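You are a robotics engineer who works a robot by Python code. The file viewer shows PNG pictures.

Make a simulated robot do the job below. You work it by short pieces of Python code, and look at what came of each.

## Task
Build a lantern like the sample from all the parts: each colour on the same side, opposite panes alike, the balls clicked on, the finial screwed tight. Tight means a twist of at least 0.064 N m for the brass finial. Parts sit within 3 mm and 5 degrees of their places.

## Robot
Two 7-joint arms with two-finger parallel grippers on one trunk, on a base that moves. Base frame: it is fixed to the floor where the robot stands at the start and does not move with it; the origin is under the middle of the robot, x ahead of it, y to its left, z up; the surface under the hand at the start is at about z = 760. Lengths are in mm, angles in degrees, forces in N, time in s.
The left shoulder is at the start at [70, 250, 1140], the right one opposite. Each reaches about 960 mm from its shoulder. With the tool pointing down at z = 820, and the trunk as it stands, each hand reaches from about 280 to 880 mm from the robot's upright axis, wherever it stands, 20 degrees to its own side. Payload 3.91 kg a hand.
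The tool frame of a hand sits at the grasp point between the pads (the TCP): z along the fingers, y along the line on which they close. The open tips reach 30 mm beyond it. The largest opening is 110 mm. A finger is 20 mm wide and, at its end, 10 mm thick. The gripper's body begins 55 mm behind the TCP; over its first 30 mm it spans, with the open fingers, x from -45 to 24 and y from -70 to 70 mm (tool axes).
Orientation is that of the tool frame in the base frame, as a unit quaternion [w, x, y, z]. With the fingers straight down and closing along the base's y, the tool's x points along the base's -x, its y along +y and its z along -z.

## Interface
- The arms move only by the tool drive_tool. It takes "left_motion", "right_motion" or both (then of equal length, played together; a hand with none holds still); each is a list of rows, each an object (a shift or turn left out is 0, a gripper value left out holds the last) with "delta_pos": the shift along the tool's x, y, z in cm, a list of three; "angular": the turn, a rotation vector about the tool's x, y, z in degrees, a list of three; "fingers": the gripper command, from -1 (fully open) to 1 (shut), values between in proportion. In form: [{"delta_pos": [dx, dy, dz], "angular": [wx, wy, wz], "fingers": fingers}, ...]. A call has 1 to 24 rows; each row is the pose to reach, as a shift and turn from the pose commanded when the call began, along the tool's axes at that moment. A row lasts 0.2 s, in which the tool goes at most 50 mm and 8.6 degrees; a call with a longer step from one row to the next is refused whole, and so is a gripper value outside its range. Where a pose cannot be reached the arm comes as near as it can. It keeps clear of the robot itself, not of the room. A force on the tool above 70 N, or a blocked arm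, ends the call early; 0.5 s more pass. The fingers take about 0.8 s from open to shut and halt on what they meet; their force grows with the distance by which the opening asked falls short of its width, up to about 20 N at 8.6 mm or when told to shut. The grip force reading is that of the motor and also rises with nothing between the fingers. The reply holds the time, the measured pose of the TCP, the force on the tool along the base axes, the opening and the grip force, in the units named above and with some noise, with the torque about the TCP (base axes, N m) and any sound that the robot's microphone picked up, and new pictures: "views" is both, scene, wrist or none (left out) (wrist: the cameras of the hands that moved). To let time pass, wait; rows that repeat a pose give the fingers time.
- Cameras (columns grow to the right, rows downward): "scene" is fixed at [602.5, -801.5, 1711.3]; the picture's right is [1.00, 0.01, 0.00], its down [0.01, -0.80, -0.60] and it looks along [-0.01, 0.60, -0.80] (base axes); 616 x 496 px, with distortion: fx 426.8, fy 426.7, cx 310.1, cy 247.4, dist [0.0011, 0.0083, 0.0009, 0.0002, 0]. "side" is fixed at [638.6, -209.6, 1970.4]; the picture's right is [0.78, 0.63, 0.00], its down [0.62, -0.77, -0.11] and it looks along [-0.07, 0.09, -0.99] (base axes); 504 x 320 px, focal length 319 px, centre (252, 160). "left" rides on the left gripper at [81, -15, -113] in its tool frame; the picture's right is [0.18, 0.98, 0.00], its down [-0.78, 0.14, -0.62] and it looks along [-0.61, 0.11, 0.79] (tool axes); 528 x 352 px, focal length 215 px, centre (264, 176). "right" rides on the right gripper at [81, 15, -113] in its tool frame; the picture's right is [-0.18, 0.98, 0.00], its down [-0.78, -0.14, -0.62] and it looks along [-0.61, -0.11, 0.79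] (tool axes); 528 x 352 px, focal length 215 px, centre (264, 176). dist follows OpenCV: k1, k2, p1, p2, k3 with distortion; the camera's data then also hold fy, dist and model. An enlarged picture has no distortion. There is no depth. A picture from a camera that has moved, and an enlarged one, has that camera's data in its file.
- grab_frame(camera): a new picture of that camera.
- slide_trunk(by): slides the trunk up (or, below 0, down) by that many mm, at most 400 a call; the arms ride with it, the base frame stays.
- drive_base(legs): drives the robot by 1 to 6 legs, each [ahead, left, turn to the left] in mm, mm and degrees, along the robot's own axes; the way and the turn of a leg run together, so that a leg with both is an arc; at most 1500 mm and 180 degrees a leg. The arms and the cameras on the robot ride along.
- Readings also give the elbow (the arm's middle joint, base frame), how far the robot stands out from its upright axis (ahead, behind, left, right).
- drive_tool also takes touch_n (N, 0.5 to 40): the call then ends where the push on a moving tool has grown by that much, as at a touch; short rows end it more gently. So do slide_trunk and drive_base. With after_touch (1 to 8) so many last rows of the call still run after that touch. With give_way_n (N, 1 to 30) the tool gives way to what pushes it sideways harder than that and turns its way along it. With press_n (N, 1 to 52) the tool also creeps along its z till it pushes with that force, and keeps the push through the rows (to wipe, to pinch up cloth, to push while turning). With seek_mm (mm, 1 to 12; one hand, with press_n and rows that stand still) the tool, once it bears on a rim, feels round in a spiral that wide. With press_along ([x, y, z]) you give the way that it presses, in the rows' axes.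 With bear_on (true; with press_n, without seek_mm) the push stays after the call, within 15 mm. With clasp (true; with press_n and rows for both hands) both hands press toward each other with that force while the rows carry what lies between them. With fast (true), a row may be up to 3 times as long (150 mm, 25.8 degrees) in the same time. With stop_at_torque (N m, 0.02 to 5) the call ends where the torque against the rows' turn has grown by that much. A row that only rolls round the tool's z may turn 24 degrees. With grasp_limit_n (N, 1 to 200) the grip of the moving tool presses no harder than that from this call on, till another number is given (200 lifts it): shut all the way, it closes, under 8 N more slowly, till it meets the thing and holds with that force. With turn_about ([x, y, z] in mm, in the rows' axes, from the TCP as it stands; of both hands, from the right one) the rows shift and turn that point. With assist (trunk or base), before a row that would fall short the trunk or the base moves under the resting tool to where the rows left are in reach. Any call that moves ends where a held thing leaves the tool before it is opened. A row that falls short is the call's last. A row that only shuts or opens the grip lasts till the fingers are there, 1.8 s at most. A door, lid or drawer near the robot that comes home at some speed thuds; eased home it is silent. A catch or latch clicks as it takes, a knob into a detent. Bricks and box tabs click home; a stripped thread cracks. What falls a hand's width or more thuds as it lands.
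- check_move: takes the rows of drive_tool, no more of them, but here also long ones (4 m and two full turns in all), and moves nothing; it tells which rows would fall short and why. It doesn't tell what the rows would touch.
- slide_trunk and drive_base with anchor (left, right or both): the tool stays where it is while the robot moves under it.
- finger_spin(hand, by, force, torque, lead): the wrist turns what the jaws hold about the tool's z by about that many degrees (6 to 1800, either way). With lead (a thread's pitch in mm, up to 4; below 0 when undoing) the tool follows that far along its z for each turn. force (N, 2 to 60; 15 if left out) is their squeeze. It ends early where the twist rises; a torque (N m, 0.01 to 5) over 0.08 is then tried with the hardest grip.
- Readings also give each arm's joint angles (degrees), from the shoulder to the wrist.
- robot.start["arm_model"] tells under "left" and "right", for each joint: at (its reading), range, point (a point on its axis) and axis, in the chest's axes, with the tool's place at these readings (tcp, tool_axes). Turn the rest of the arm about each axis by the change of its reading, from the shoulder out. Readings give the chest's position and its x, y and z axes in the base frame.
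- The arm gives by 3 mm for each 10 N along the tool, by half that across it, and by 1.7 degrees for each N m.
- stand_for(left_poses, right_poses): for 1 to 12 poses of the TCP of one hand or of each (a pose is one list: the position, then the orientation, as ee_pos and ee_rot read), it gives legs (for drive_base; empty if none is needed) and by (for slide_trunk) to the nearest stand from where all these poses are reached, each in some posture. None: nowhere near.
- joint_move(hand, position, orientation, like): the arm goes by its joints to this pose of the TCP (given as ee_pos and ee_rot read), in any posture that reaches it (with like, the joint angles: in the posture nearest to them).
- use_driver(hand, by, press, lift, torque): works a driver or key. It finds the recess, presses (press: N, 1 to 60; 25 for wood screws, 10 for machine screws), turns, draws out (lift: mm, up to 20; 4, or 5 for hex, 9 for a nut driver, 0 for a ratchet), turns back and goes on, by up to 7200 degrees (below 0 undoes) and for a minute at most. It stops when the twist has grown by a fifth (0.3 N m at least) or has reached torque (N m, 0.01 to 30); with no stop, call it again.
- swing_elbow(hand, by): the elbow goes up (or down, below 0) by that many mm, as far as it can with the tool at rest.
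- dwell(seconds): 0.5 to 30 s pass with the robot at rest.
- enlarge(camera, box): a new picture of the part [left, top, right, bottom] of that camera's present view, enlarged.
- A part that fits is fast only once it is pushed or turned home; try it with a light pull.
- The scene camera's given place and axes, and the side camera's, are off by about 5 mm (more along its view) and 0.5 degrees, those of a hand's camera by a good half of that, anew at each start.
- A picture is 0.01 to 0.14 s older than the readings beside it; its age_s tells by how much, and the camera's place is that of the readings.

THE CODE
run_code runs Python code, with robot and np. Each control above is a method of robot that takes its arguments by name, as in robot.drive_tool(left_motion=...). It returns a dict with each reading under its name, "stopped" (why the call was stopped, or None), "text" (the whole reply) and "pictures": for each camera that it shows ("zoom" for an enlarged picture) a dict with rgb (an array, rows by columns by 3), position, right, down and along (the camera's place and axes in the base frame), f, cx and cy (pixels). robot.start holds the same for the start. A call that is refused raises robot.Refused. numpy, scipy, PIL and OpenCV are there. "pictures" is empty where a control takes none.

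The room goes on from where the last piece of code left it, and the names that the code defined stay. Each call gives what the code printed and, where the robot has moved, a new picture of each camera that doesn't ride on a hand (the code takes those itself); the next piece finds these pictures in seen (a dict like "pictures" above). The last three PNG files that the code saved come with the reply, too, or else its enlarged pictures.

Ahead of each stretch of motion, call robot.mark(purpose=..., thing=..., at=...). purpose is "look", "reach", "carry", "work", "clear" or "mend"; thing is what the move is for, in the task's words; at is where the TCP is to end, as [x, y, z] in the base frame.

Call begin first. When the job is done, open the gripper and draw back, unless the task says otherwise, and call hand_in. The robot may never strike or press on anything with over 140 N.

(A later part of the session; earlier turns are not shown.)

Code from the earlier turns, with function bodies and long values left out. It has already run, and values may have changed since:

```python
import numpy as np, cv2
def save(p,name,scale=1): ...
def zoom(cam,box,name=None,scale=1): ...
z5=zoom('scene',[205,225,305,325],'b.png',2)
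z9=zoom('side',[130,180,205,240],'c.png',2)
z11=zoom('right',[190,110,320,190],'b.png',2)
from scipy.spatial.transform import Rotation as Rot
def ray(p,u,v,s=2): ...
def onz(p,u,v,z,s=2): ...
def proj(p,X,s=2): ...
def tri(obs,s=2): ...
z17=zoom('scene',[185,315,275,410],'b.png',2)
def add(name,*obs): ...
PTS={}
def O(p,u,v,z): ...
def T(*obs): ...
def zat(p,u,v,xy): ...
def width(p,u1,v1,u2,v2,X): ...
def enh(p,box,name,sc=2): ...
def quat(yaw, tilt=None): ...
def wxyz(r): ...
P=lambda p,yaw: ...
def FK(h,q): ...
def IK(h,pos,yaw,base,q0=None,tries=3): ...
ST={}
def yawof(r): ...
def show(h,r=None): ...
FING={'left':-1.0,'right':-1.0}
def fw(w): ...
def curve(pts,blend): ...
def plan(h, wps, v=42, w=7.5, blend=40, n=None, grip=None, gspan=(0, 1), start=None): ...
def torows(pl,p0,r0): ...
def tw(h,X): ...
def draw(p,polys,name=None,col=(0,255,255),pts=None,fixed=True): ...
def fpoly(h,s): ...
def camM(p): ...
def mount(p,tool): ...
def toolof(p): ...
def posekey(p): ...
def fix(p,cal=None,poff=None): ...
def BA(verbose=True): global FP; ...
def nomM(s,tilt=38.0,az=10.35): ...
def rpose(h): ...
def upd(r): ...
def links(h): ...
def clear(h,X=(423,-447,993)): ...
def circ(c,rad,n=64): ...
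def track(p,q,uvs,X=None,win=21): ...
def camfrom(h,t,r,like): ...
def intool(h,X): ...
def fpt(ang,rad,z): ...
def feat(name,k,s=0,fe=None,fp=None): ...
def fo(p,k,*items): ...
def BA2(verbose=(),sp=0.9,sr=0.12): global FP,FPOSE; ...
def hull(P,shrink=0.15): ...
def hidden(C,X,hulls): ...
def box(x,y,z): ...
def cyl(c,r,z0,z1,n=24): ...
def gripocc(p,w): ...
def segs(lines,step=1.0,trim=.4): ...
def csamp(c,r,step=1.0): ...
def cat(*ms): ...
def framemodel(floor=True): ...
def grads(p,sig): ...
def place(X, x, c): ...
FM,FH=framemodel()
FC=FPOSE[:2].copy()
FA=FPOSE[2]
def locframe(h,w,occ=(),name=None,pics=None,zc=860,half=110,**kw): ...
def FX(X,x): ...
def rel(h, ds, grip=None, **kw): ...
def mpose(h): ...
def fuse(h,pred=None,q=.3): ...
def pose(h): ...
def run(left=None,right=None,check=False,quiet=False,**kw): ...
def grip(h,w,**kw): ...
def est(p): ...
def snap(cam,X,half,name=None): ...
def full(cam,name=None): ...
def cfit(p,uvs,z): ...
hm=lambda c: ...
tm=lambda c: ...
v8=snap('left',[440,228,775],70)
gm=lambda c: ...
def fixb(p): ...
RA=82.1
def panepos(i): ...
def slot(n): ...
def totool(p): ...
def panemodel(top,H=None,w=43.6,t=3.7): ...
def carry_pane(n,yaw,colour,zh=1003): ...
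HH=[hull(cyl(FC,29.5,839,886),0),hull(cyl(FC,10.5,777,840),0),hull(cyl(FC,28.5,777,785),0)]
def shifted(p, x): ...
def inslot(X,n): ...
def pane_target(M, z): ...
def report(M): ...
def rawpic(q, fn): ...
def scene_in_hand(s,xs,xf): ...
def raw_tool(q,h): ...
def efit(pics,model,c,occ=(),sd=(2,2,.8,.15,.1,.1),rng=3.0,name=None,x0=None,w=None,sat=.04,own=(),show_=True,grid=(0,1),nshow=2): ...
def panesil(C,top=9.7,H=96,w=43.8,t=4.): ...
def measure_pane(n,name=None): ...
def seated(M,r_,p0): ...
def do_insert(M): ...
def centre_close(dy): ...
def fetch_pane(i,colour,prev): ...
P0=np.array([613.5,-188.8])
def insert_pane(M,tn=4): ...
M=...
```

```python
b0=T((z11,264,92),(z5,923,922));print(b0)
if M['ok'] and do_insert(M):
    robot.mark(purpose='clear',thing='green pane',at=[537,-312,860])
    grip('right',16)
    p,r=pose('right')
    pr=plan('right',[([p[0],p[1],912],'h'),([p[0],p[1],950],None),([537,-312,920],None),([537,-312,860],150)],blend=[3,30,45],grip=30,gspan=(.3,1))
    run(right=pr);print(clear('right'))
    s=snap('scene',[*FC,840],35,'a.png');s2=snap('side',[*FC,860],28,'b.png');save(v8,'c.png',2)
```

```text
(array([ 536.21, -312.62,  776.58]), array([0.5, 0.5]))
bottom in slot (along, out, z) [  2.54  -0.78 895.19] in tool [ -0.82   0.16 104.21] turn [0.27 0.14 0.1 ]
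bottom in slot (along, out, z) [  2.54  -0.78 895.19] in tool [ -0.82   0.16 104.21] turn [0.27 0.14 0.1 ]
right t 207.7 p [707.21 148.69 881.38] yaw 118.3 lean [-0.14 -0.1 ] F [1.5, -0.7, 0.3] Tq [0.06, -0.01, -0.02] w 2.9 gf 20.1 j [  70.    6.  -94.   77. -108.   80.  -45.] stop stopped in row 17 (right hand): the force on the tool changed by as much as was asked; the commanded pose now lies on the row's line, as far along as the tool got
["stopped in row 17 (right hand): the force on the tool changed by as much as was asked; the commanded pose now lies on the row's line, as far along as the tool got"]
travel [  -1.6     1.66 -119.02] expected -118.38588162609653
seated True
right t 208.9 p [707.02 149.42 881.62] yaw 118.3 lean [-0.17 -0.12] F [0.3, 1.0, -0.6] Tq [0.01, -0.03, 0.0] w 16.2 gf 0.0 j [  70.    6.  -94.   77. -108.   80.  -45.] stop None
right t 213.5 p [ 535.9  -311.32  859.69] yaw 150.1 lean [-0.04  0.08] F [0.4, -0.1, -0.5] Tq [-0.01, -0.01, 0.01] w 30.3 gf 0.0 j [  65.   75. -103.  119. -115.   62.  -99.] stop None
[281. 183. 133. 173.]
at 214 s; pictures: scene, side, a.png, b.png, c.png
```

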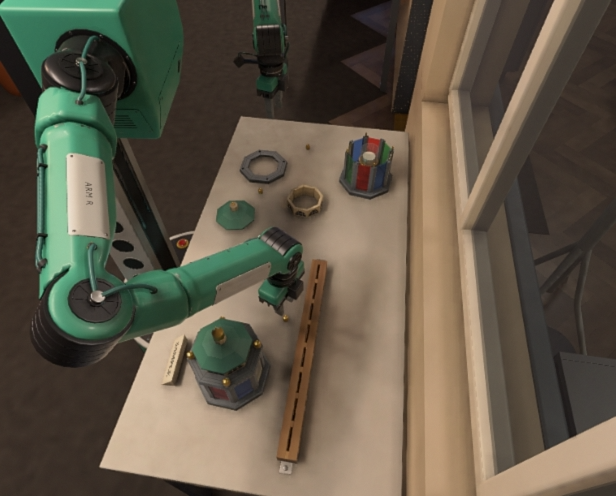

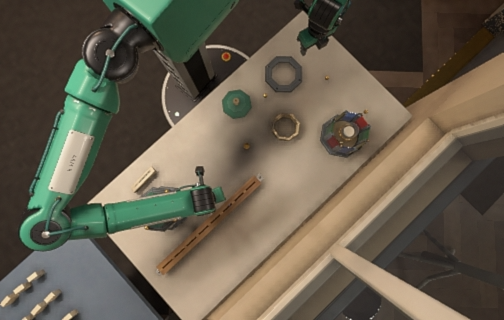

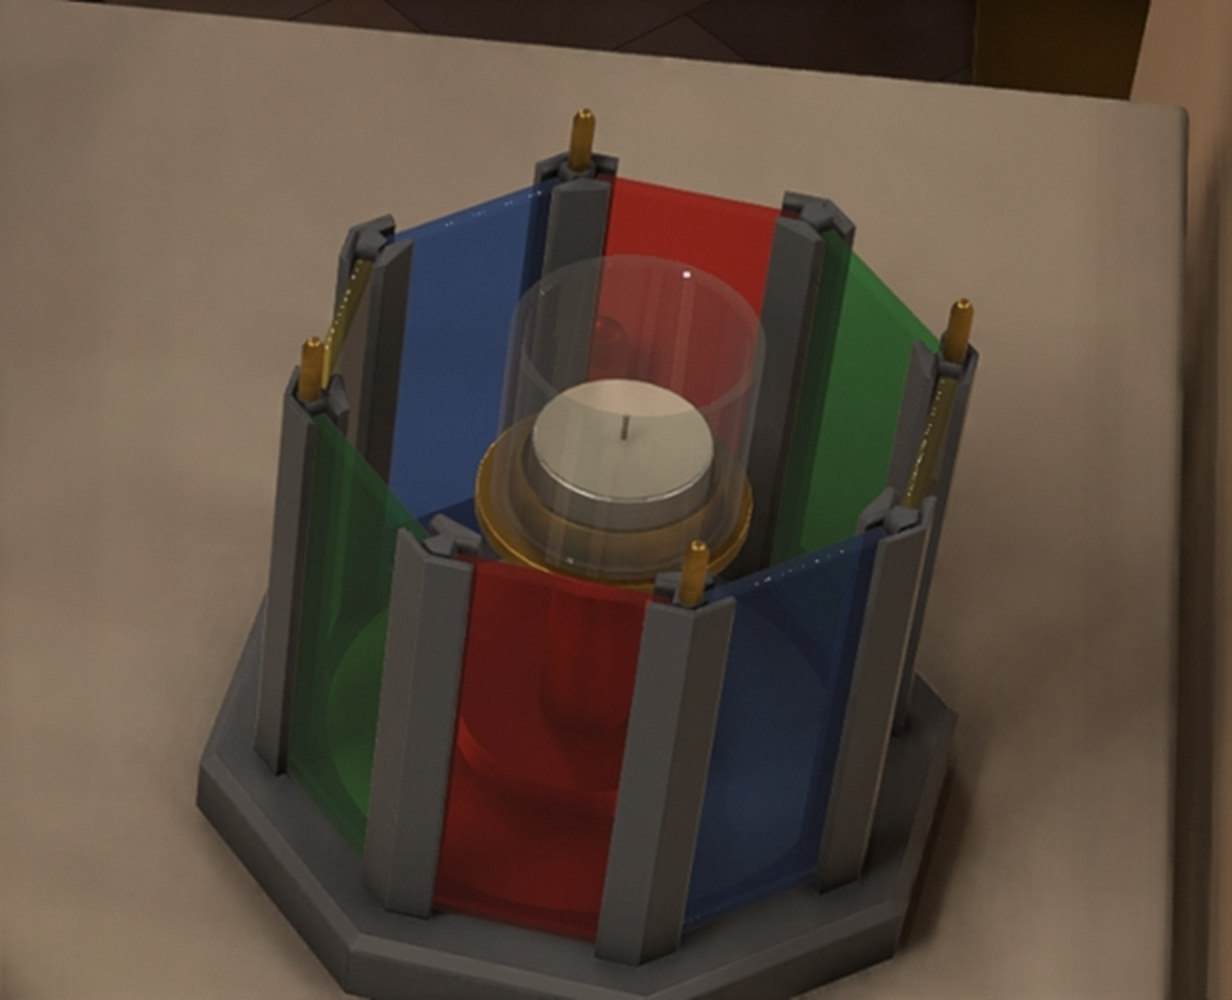

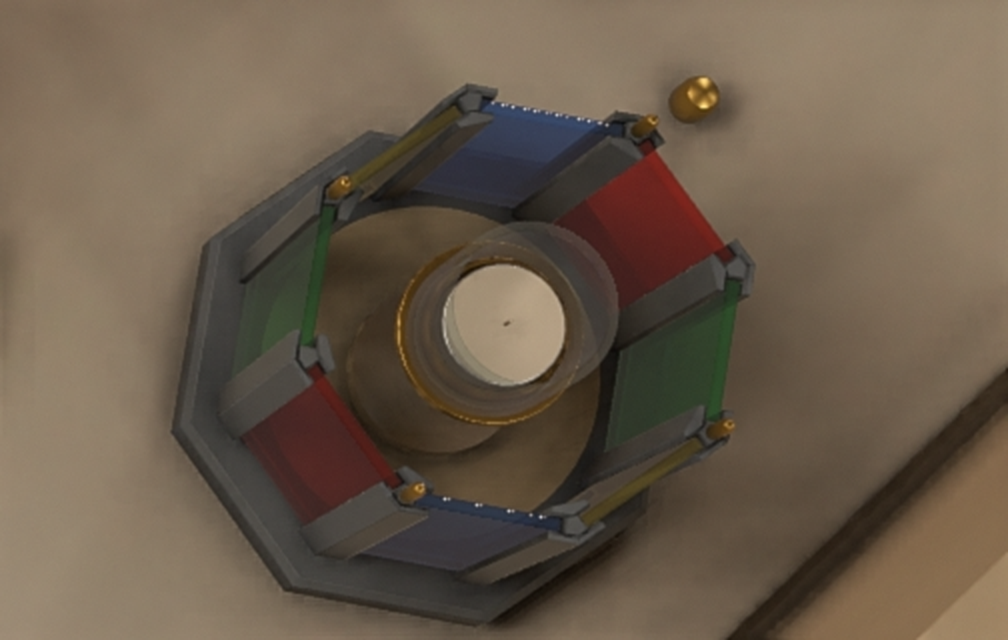

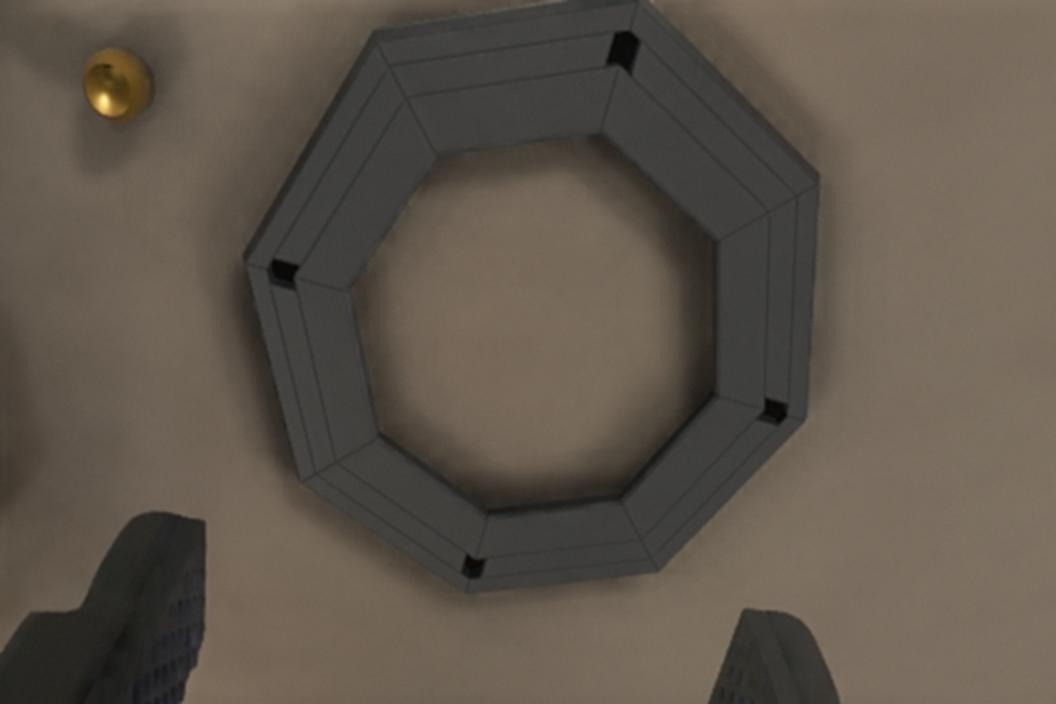

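```python
r1=snap('left',[438,229,772],72,'a.png');r2=snap('scene',[438,229,770],20,'b.png');r3=snap('right',[470,-400,880],45,'c.png')
print('sample ring top corners',T((z17,847,587),(z9,458,520)),T((z17,333,645),(z17,333,645)) if 0 else '')
```

```text
sample ring top corners (array([ 479.87, -484.96,  878.45]), array([1.82, 1.82]))
at 214 s; pictures: a.png, b.png, c.png
```

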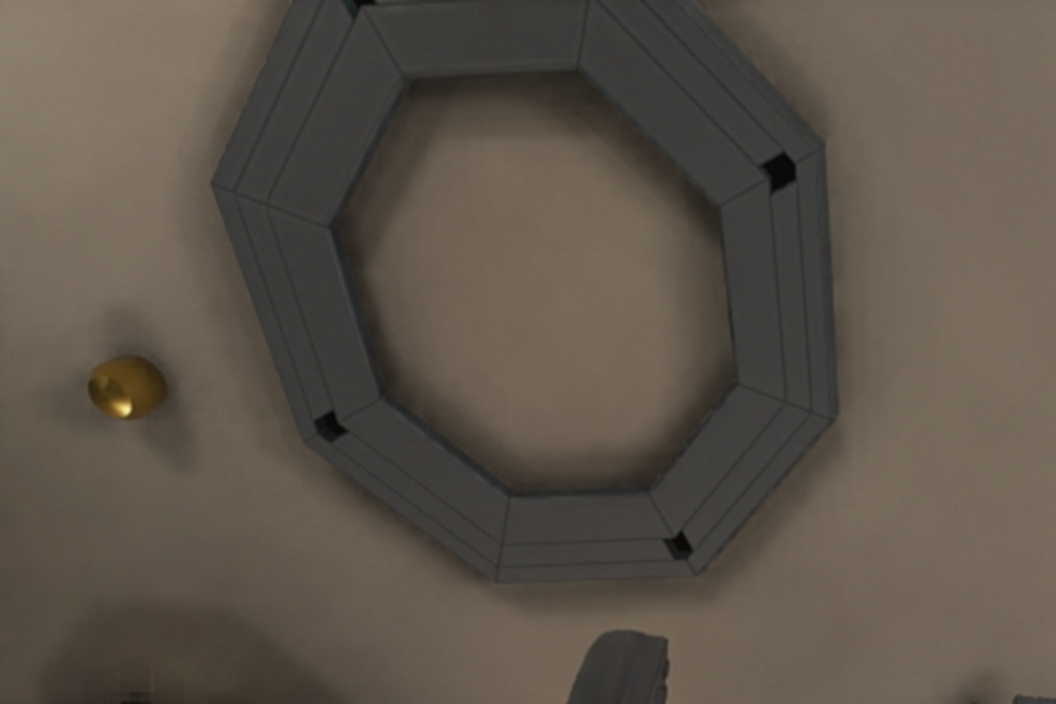

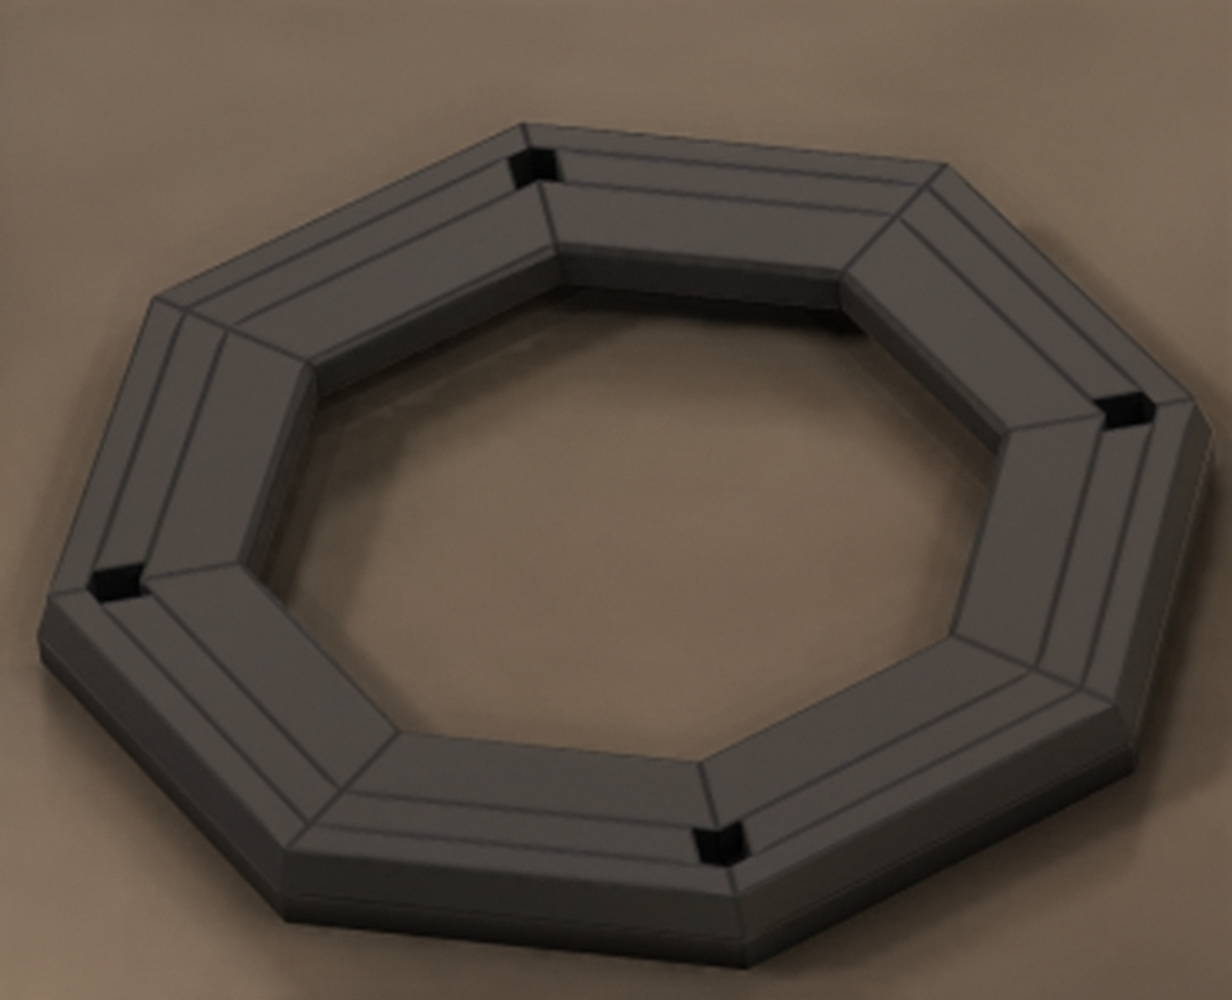

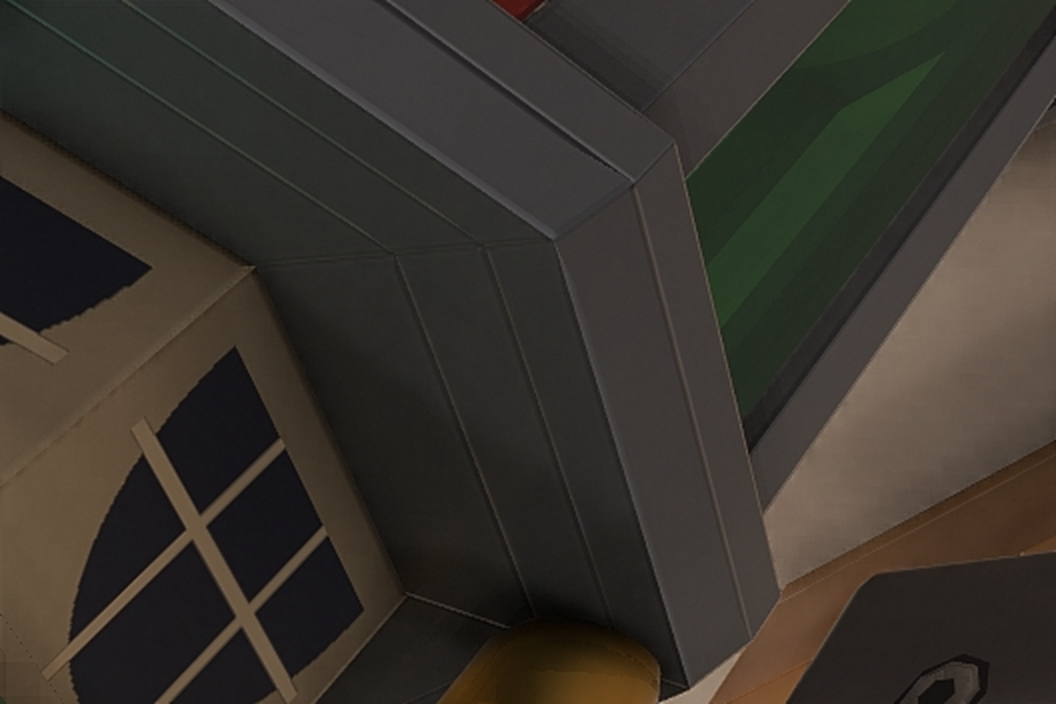

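```python
I2=[(554,243),(846,272),(1006,430),(952,636),(701,761),(398,731),(241,562),(306,360)];I1=[(721,206),(738,384),(649,490),(510,496),(381,396),(329,226),(404,77),(579,68)]
Xi=np.array([T((r2,*a),(r1,*b))[0] for a,b in zip(I2,I1)]);print(Xi.T);zr=Xi[:,2].mean()
def octfit(X):
    X=np.array(X)[:,:2];A=np.c_[2*X,np.ones(len(X))];c=np.linalg.lstsq(A,(X**2).sum(1),rcond=None)[0][:2];d=X-c
    return c,np.linalg.norm(d,axis=1).mean().round(2),(np.degrees(np.angle(np.exp(8j*np.arctan2(d[:,1],d[:,0])).mean()))/8%45).round(2)
for z in(zr,773,772):
    print(z,'in',octfit([O(r2,u,v,z) for u,v in I2]),octfit([O(r1,u,v,z) for u,v in I1]),'out',octfit([O(r2,u,v,z) for u,v in[(523,123),(946,163),(1192,399),(1113,700),(735,895),(286,848),(50,596),(154,298)]]),'holes',octfit([O(r2,u,v,z) for u,v in[(534,165),(1126,409),(721,843),(118,583)]]))
rc=octfit([O(r2,u,v,zr) for u,v in I2])[0]
print('lines',[np.linalg.norm(O(r2,u,v,zr)[:2]-rc).round(2) for u,v in[(901,215),(927,187),(1037,668),(1081,686),(345,789),(311,824)]])
def onradial(p,u,v,c,ang):
    o,d=ray(fix(p),u,v);a=np.radians(ang);nn=np.array([-np.sin(a),np.cos(a),0]);X=o+d*((np.array([*c,0])-o)@nn)/(d@nn);return np.array([np.linalg.norm(X[:2]-c),X[2]])
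a0=octfit([O(r2,u,v,zr) for u,v in I2])[2]
print('profile',[onradial(r2,u,v,rc,a0+k) for u,v,k in[(50,596,180),(38,640,180),(43,662,180),(1192,399,0),(1215,433,0),(1113,700,-45),(1135,742,-45),(1133,771,-45),(286,848,225),(285,893,225),(285,920,225),(846,272,45),(840,283,45),(840,308,45),(306,360,135),(318,374,135),(318,401,135)]])
sc=(PTS['sr0'][:2]+PTS['sfin'][:2]*0);SC=PTS['sfin'][:2];print(SC,[PTS[k] for k in('sfin','sr0','sr1','sr2')])
sa=np.degrees(np.arctan2(*(PTS['sr0'][:2]-SC)[::-1]));print(sa)
print('sample ring',[onradial(r3,u,v,SC,sa+45) for u,v in[(251,266),(393,252),(483,245),(554,240),(634,188),(675,145)]],[onradial(z17,u,v,SC,sa-45) for u,v in[(774,535),(868,597),(876,620)]])
print('hole',[O(r1,u,v,zr)[:2] for u,v in[(761,165),(779,153),(795,162),(795,181),(774,192),(770,177)]])
```

```text
[[425.45 464.28 486.89 482.13 451.73 413.41 390.2  395.08]
 [280.26 274.96 244.66 206.47 183.16 187.97 217.98 256.25]
 [770.62 770.51 770.19 769.55 769.65 770.   770.93 771.26]]
770.3391124257996 in (array([438.57, 231.5 ]), np.float64(50.77), np.float64(14.9)) (array([438.46, 231.77]), np.float64(49.93), np.float64(15.13)) out (array([438.57, 231.57]), np.float64(75.42), np.float64(15.02)) holes (array([438.52, 231.91]), np.float64(66.45), np.float64(15.0))
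773 in (array([439.04, 228.57]), np.float64(50.62), np.float64(14.9)) (array([438.11, 232.56]), np.float64(49.46), np.float64(15.13)) out (array([439.03, 228.64]), np.float64(75.2), np.float64(15.02)) holes (array([438.99, 228.98]), np.float64(66.26), np.float64(15.0))
772 in (array([438.86, 229.67]), np.float64(50.68), np.float64(14.9)) (array([438.24, 232.26]), np.float64(49.64), np.float64(15.13)) out (array([438.86, 229.74]), np.float64(75.28), np.float64(15.02)) holes (array([438.81, 230.08]), np.float64(66.33), np.float64(15.0))
lines [np.float64(63.9), np.float64(70.33), np.float64(63.6), np.float64(70.25), np.float64(62.91), np.float64(70.27)]
profile [array([ 75.28, 770.19]), array([ 77.78, 763.14]), array([ 77.65, 759.27]), array([ 75.3 , 770.41]), array([ 78.09, 763.93]), array([ 75.51, 770.88]), array([ 78.51, 765.05]), array([ 77.88, 759.68]), array([ 75.36, 770.28]), array([ 76.87, 763.71]), array([ 77.67, 759.65]), array([ 51.3 , 769.77]), array([ 49.77, 769.02]), array([ 49.26, 765.1 ]), array([ 50.85, 770.56]), array([ 49.15, 768.93]), array([ 49.83, 763.95])]
[ 423.63 -447.22] [array([ 423.63, -447.22,  992.66]), array([ 481.98, -435.73,  914.7 ]), array([ 456.56, -397.6 ,  914.43]), array([ 411.88, -388.43,  913.96])]
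11.133702859411574
sample ring [array([ 53.86, 882.17]), array([ 64.76, 882.04]), array([ 71.78, 882.16]), array([ 77.3 , 882.33]), array([ 79.83, 877.02]), array([ 79.84, 872.05])] [array([ 52.91, 882.58]), array([ 76.15, 885.67]), array([ 76.54, 874.45])]
hole [array([419.41, 291.25]), array([417.88, 295.79]), array([420.17, 299.02]), array([423.74, 298.27]), array([425.02, 293.04]), array([422.01, 292.77])]
at 214 s; pictures: none, as the robot has not moved
```

```python
RC=np.array([438.5,231.3]);RANG=15.0
a=np.radians(82.5);tg=RC+58.8*np.array([np.cos(a),np.sin(a)])
robot.mark(purpose='reach',thing='top ring',at=[*tg,791.5])
pl=plan('left',[([*tg,860],172.5),([*tg,797],172.5)],v=35,grip=42,blend=40)
run(left=pl,check=True);run(left=pl)
p,r=pose('left')
rows=[{'delta_pos':[0,0,d/10]} for d in(2,4,6,8,10)]+[{'delta_pos':[0,0,-.06]}]
r_=upd(robot.drive_tool(left_motion=rows,touch_n=2.5,after_touch=1));fuse('left');show('left')
r4=snap('left',[*RC,772],110,'a.png')
```

```text
7 rows: every row is in reach
left t 215.7 p [445.56 289.36 796.37] yaw 172.4 lean [-0.05 -0.11] F [0.8, 0.2, -0.3] Tq [0.02, -0.02, -0.02] w 41.6 gf 0.0 j [  52.   52. -106.  126.   42.  -71.   78.] stop None
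left t 217.8 p [445.97 289.43 800.18] yaw 172.2 lean [-0.09 -0.28] F [0.3, 0.6, 0.0] Tq [-0.01, -0.01, 0.03] w 41.6 gf 0.0 j [  52.   52. -105.  127.   42.  -72.   78.] stop None
at 218 s; pictures: scene, side, a.png
```

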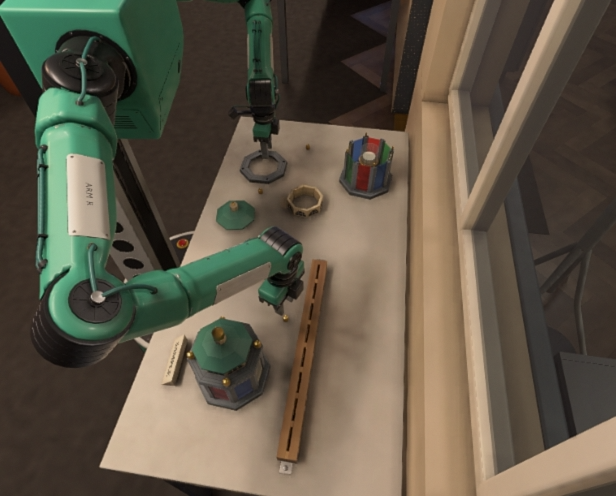

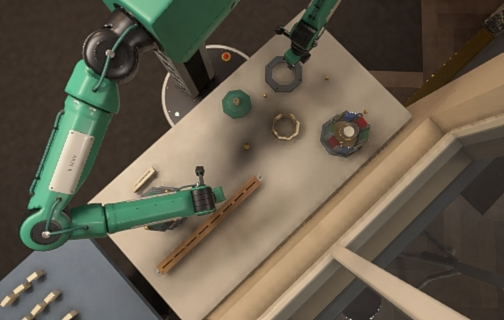

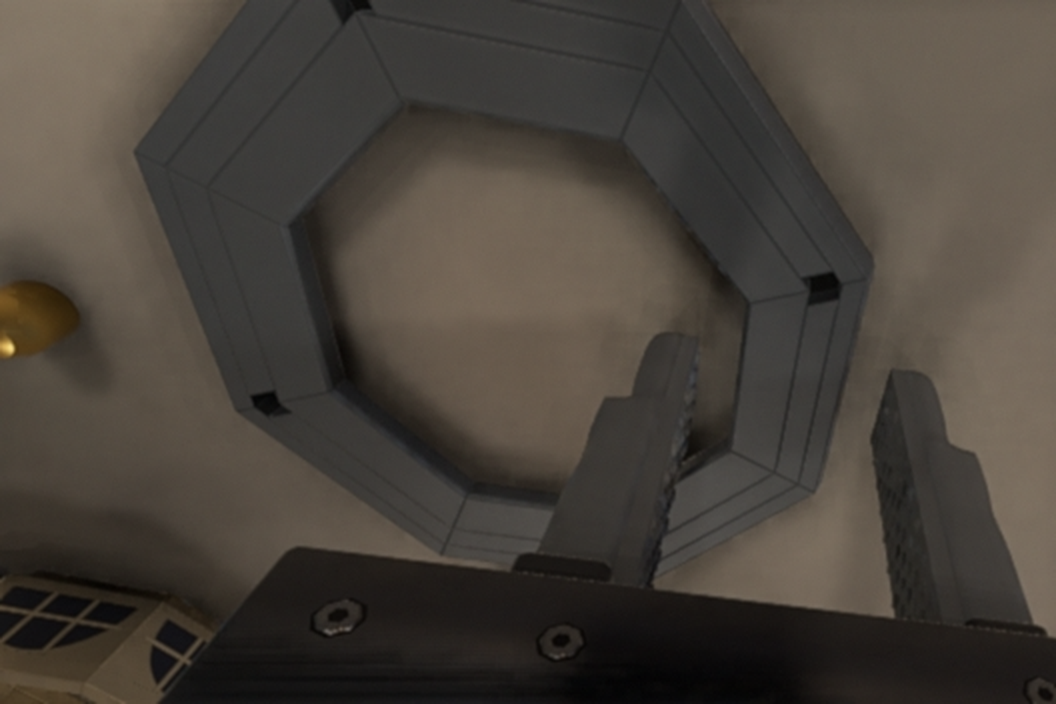

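```python
print(r_['text'].split('chest axes')[1][60:]);print(rpose('left')[0],mpose('left')[0])
def octa(c,rad,ang,z): return [np.array([c[0]+rad*np.cos(np.radians(ang+45*k)),c[1]+rad*np.sin(np.radians(ang+45*k)),z]) for k in range(9)]
RG=dict(ri=50.7,l1=63.7,l2=70.4,ro=75.9,rs=78.3,rw=49.3)
def ringmodel(c,ang,z,g=None):
    g=g or RG;L=[];H=[]
    for rad,dz in((g['ri'],0),(g['l1'],0),(g['l2'],0),(g['ro'],0),(g['rs'],-6),(g['rs'],-11),(g['rw'],-6)):
        P_=octa(c,rad,ang,z+dz);L+=list(zip(P_[:-1],P_[1:]))
    L+=list(zip(octa(c,g['ri'],ang,z)[:8],octa(c,g['ro'],ang,z)[:8]))
    for k in range(8):
        H.append(hull([octa(c,rad,ang,z+dz)[k+j] for j in(0,1) for rad,dz in((g['ri'],0),(g['ro'],0),(g['rs'],-6),(g['rw'],-6),(g['rw'],-1.2))],.2))
        H.append(hull([octa(c,rad,ang,z+dz)[k+j] for j in(0,1) for rad,dz in((74,-5),(g['rs'],-6),(g['rs'],-11),(74,-11))],.2))
    return segs(L,1.5),H
Ii=[(403,100),(621,140),(750,303),(732,448),(468,492),(332,389),(288,225)];Io=[(863,279),(810,488),(442,551),(238,409),(140,153)]
for z in(769,770,771,772,773,774):
    print(z,octfit([O(r4,u,v,z) for u,v in Ii]),octfit([O(r4,u,v,z) for u,v in Io]),'hole dist',np.linalg.norm(O(r4,823,288,z)-O(r4,269,404,z))/2,'lines',[np.linalg.norm(O(r4,*a,z)-O(r4,*b,z))/2 for a,b in[((777,473),(210,188)),((799,483),(168,166))]])
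```

```text
-0.0006, 1.0]]
[445.5 289.9 801.2] [445.97 289.43 800.18]
769 (array([438.91, 231.7 ]), np.float64(50.27), np.float64(15.12)) (array([438.53, 230.81]), np.float64(75.03), np.float64(15.16)) hole dist 66.98958551311132 lines [np.float64(64.05624477127711), np.float64(70.82143305544854)]
770 (array([438.37, 232.12]), np.float64(49.91), np.float64(15.12)) (array([438.  , 231.24]), np.float64(74.49), np.float64(15.16)) hole dist 66.50684050694585 lines [np.float64(63.59463820900042), np.float64(70.31107472325215)]
771 (array([437.84, 232.53]), np.float64(49.55), np.float64(15.12)) (array([437.47, 231.66]), np.float64(73.95), np.float64(15.16)) hole dist 66.0240955007804 lines [np.float64(63.13303164672376), np.float64(69.80071639105576)]
772 (array([437.31, 232.95]), np.float64(49.19), np.float64(15.12)) (array([436.94, 232.08]), np.float64(73.41), np.float64(15.16)) hole dist 65.54135049461496 lines [np.float64(62.67142508444711), np.float64(69.29035805885937)]
773 (array([436.77, 233.36]), np.float64(48.82), np.float64(15.12)) (array([436.4, 232.5]), np.float64(72.87), np.float64(15.16)) hole dist 65.05860548844946 lines [np.float64(62.209818522170394), np.float64(68.77999972666298)]
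774 (array([436.24, 233.78]), np.float64(48.46), np.float64(15.12)) (array([435.87, 232.92]), np.float64(72.33), np.float64(15.16)) hole dist 64.57586048228403 lines [np.float64(61.74821195989372), np.float64(68.26964139446656)]
at 218 s; pictures: none, as the robot has not moved
```

```python
s=snap('scene',[440,260,790],22);t,r=pose('left');w=ST['left_grip_width']/2
draw(s,[t+r.apply(np.array([[10,sg*(w+10),10],[10,sg*(w+10),29.5],[-10,sg*(w+10),29.5],[-10,sg*(w+10),10]])) for sg in(-1,)]+[t+r.apply(np.array([[10,w,0],[10,w,29.5],[-10,w,29.5],[-10,w,0]]))]+[octa(RC,50.5,15,771)],'a.png');
```

```text
at 218 s; pictures: a.png
```

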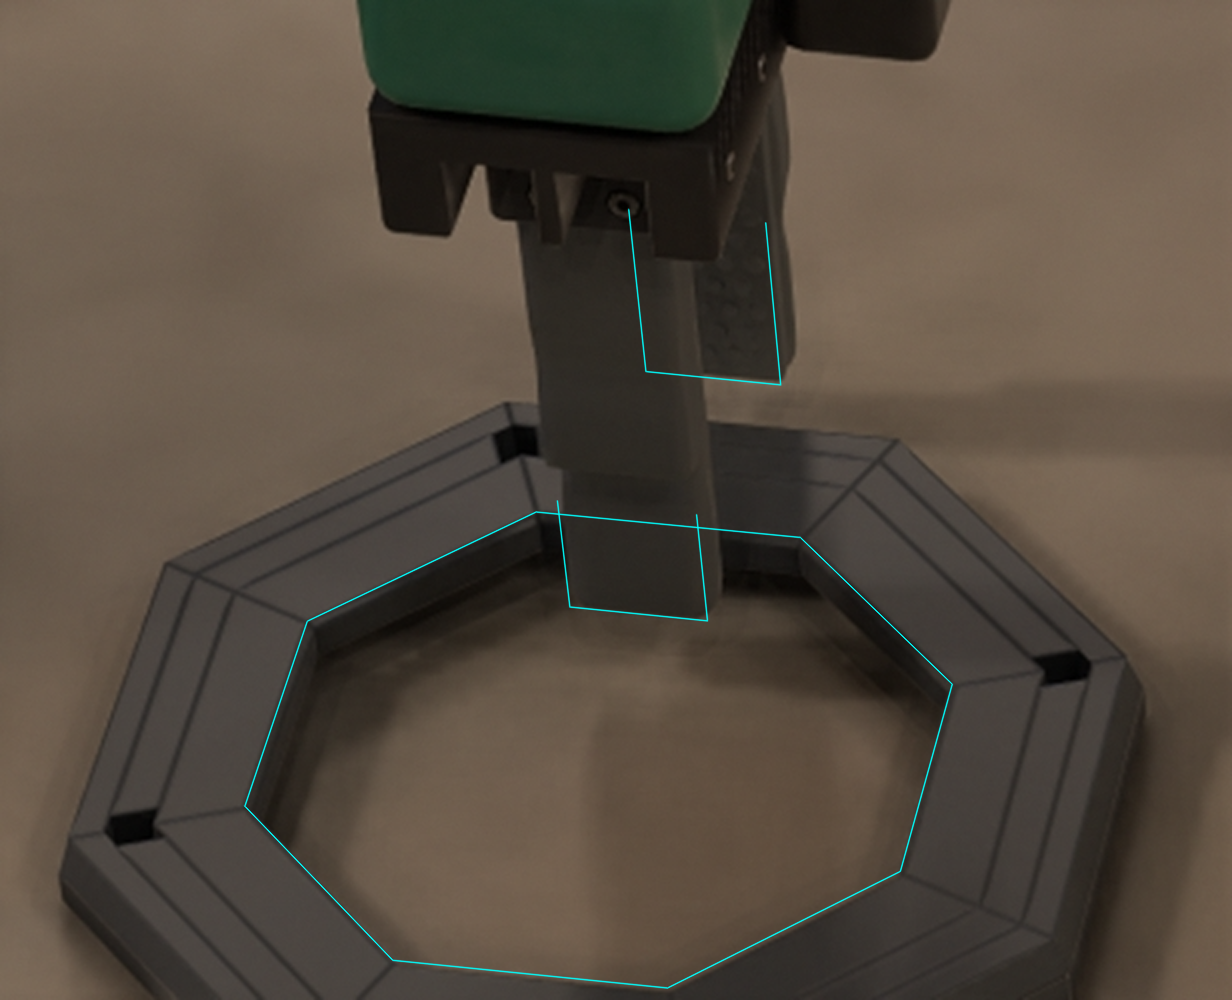

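```python
p0=pose('left')[0]
r_=run(left=rel('left',[[0,0,-15]],v=3),touch_n=2.5);print(pose('left')[0]-p0)
if r_['stopped']:
    p,r=pose('left');run(left=[(p+[0,0,.6],r,f) for f in(fw(34),fw(26),1,1,1)])
    r5=snap('left',[*RC,772],120,'a.png');s=snap('scene',[440,245,775],22,'b.png')
```

```text
left t 219.8 p [446.38 289.66 788.98] yaw 172.2 lean [-0.14 -0.26] F [0.2, 0.3, -0.5] Tq [0.04, 0.0, 0.02] w 41.6 gf 0.0 j [  51.   52. -105.  126.   41.  -71.   78.] stop stopped in row 7 (left hand): the force on the tool changed by as much as was asked; the commanded pose now lies on the row's line, as far along as the tool got
["stopped in row 7 (left hand): the force on the tool changed by as much as was asked; the commanded pose now lies on the row's line, as far along as the tool got"]
[  0.41   0.23 -11.19]
left t 221.5 p [446.54 288.9  789.4 ] yaw 172.2 lean [-0.08 -0.19] F [0.4, -0.1, 1.1] Tq [0.1, 0.08, -0.03] w 25.8 gf 19.8 j [  51.   52. -105.  126.   41.  -71.   78.] stop None
at 222 s; pictures: scene, side, a.png, b.png
```

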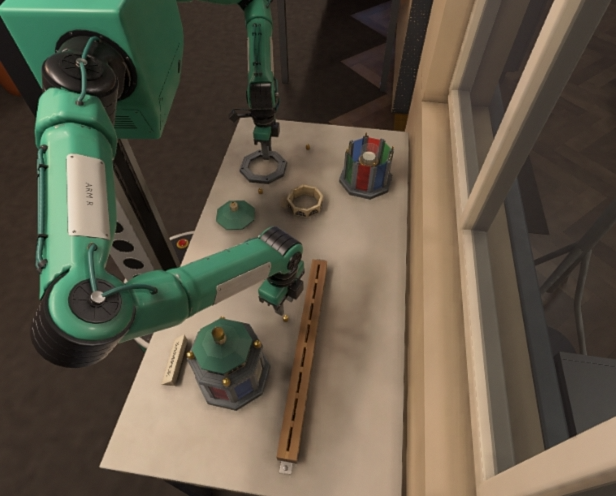

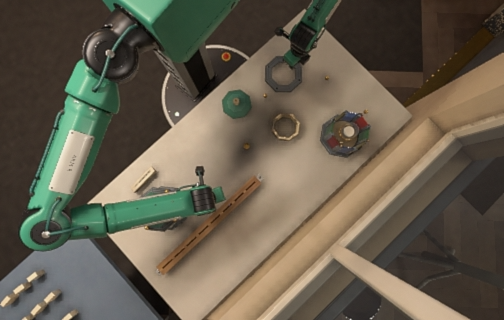

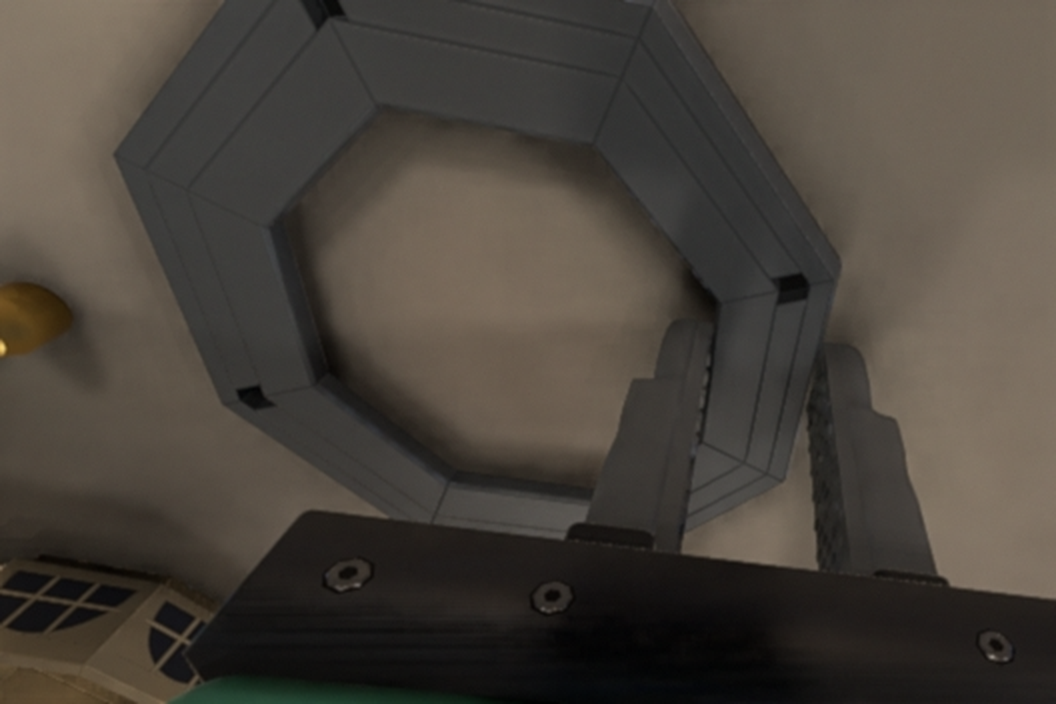

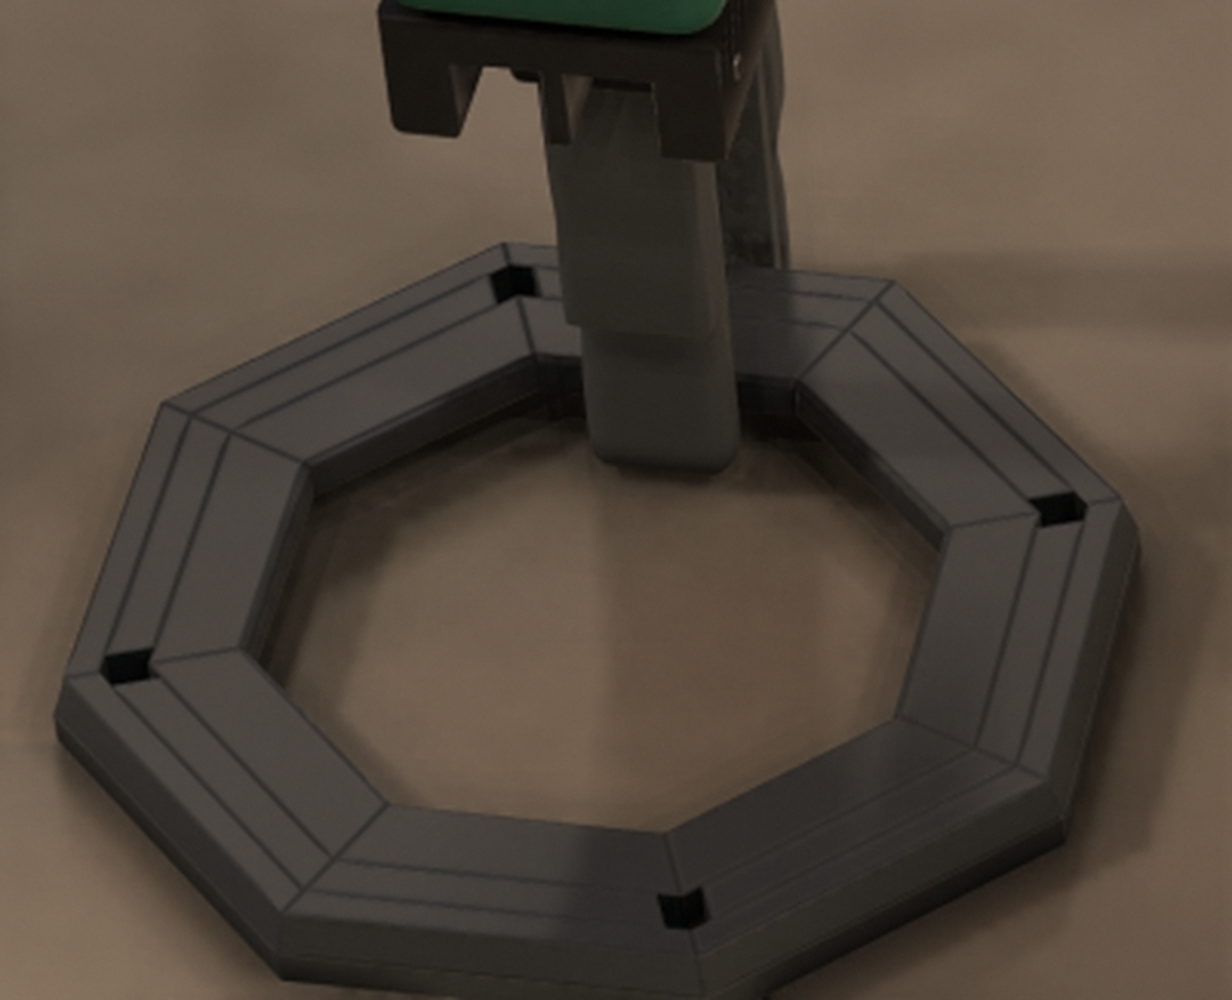

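```python
RG=dict(ri=50.3,l1=64.05,l2=70.8,ro=75.3,rs=78.2,rw=49.0)
t,r=pose('left');rm,rh=ringmodel(RC,15.0,770.0)
x=efit([r5],rm,[*RC,770],w=25.8,own=rh,sd=(2,2,1.5,.7,.3,.3),sat=.02);rt=intool('left',np.array([*RC,770])+x[:3]);ry=15+x[3]-yawof(r);print(rt,ry)
R1=quat(FA-180-ry);tg=np.array([*FC,896.5+11])-R1.apply(rt);print(yawof(R1),tg)
robot.mark(purpose='carry',thing='top ring',at=[tg[0],tg[1],901])
pl=plan('left',[([t[0],t[1],830],'h'),([t[0]+40,t[1]-5,945],None),([tg[0],tg[1],945],R1),(tg,R1)],blend=[25,70,16],v=34)
run(left=pl,check=True);run(left=pl)
r6=snap('left',[*FC,890],125,'a.png');s=snap('scene',[*FC,870],35,'b.png')
```

```text
efit [-0.17 -0.76 -0.14 -0.48 -0.02 -0.23] score 0.731 n [573]
[  0.23 -58.87  19.75] -157.70262702732416
163.5202196887755 [779.5  233.27 927.25]
16 rows: every row is in reach
left t 225.3 p [779.   233.08 927.59] yaw 163.7 lean [0.07 0.19] F [-0.1, 0.5, -1.4] Tq [0.09, -0.07, -0.03] w 25.8 gf 19.5 j [ 74.  30. -90.  84.  77. -80.  38.] stop None
at 225 s; pictures: scene, side, a.png, b.png
```

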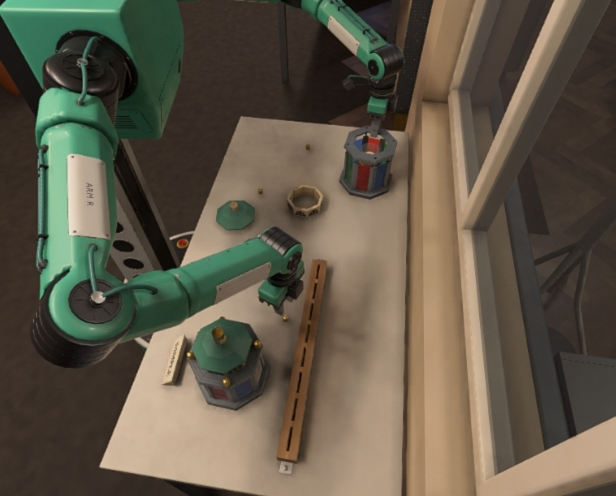

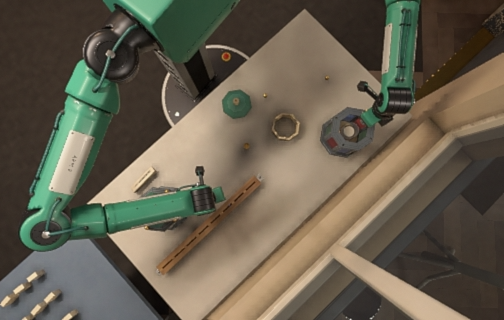

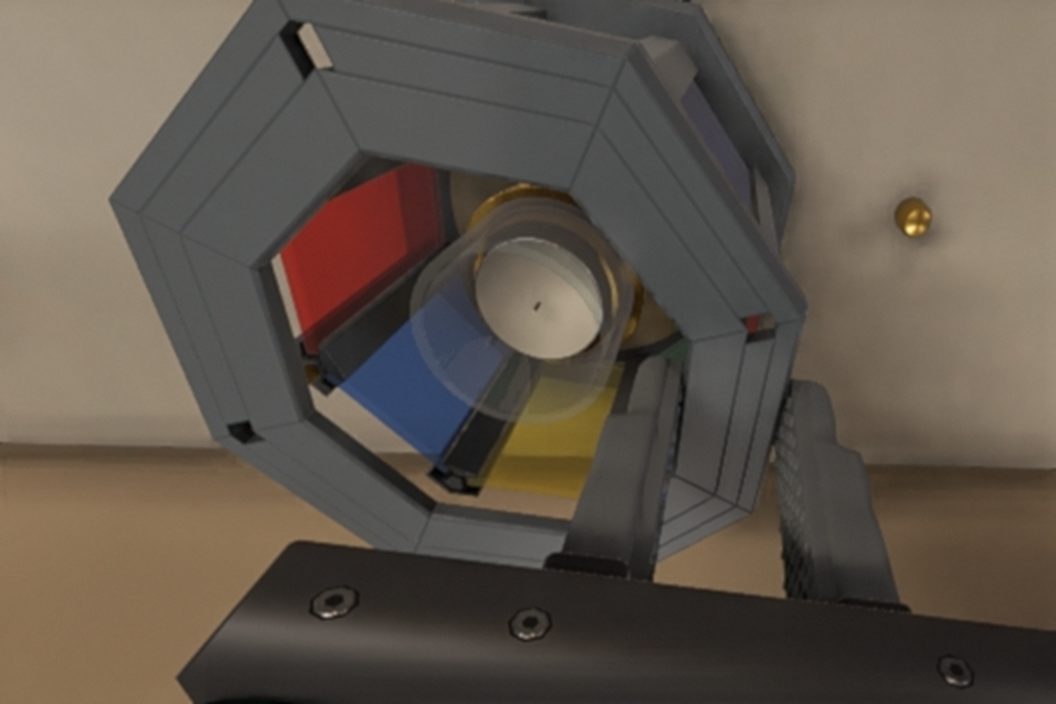

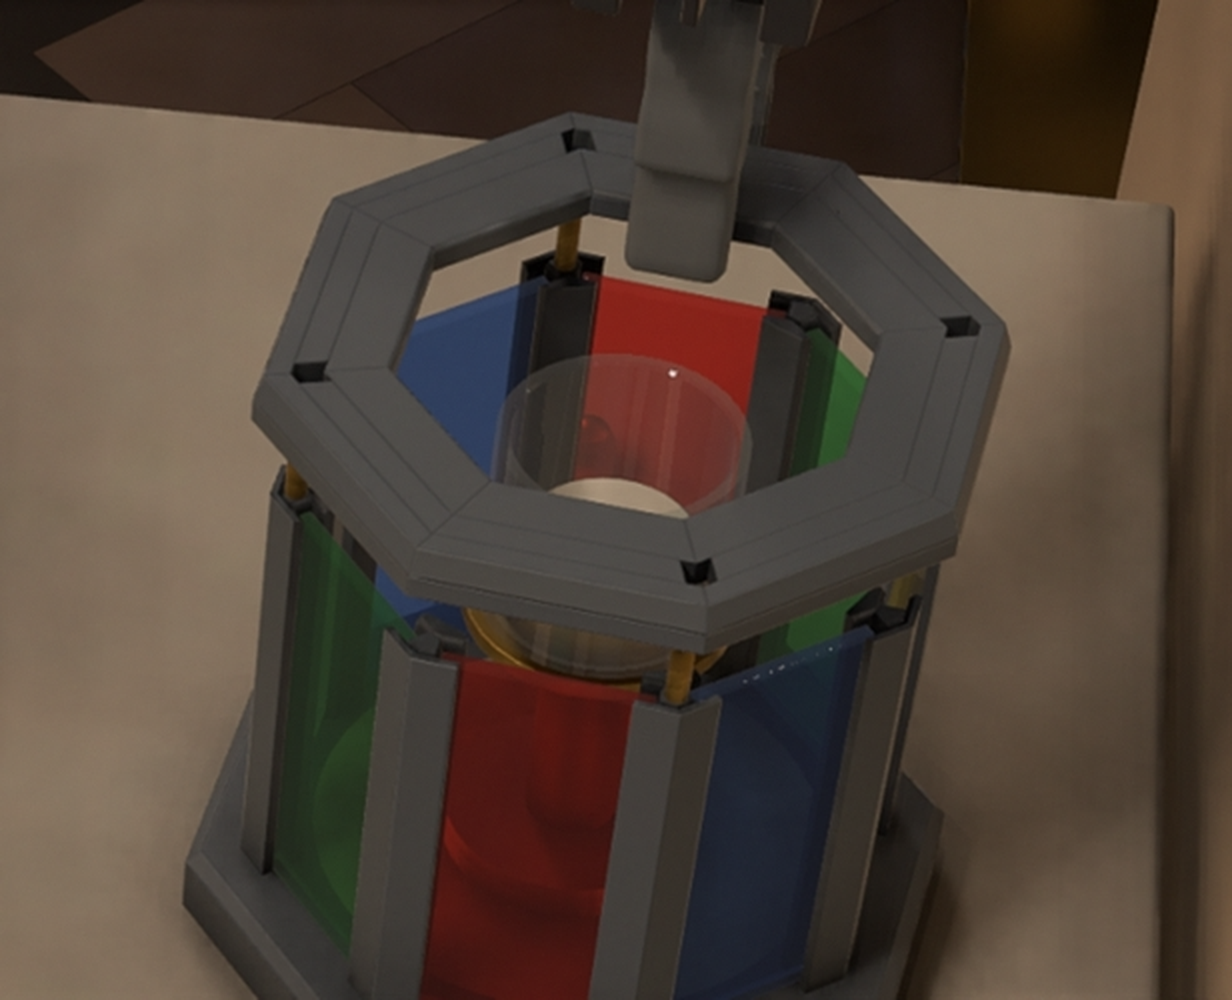

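```python
def ring_vs_frame(name=None):
    t,r=pose('left');c=t+r.apply(rt);ang=yawof(r)+ry;rm,rh=ringmodel(c[:2],ang,c[2])
    ro=[h.copy() for h in rh]
    for h in ro: h[:,3]-=1.5
    r6=snap('left',[*FC,890],125);s=snap('scene',[*FC,860],38);d=snap('side',[*FC,860],28)
    xh=efit([r6],rm,c,w=25.8,own=rh,sd=(2,2,1.5,.7,1,1),sat=.02);print('ring in hand cam',c+xh[:3],ang+xh[3])
    xf=efit([r6],FM,[*FC,876],occ=ro+HH,own=FH,w=25.8)
    print(' hand cam: ring - frame',c+xh[:3]-FX([*FC,882],xf),'yaw',(ang+xh[3]-FA-xf[3]+45)%90-45,'tilt',xh[4:]-xf[4:])
    go=gripocc(r6,25.8)
    xs=efit([s],FM,[*FC,876],own=FH,occ=HH+ro+go,sd=(2,2,0,.3,0,0),rng=1.5);xd=efit([d],FM,[*FC,876],own=FH,occ=HH+ro+go,sd=(2,2,0,.3,0,0),rng=1.5)
    I=(Rot.identity(),np.zeros(3));ps=[rawpic(shifted(s,xs),I),rawpic(shifted(d,xd),I)]
    x=efit(ps,rm,c,own=rh,occ=go,sd=(2,2,2,.5,.5,.5),sat=.02,x0=np.r_[0,0,0,xh[3:]],name=name)
    print(' fixed cams: ring - frame',c+x[:3]-[*FC,882],'yaw',(ang+x[3]-FA+45)%90-45,'tilt',x[4:]);return c,x,xh,xf
RV=ring_vs_frame('a.png')
```

```text
efit [ 0.22  0.09  0.24  0.18  0.16 -0.18] score 0.769 n [614]
ring in hand cam [762.5  176.8  907.87] 6.17613968573351
efit [-0.76  0.36 -0.2  -0.04 -0.03  0.01] score 0.728 n [551]
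 hand cam: ring - frame [ 0.68 -0.44 26.07] yaw 0.40131988763667437 tilt [ 0.18 -0.19]
efit [-0.16  0.01  0.   -0.01  0.    0.  ] score 0.670 n [1610]
efit [ 0.06 -0.22  0.    0.03  0.    0.  ] score 0.635 n [1073]
efit [ 0.26  0.18  0.38 -0.04  0.87 -0.1 ] score 0.699 n [767, 644]
 fixed cams: ring - frame [-0.04  0.   26.01] yaw 0.13654943314548973 tilt [ 0.87 -0.1 ]
at 225 s; pictures: a.png
```

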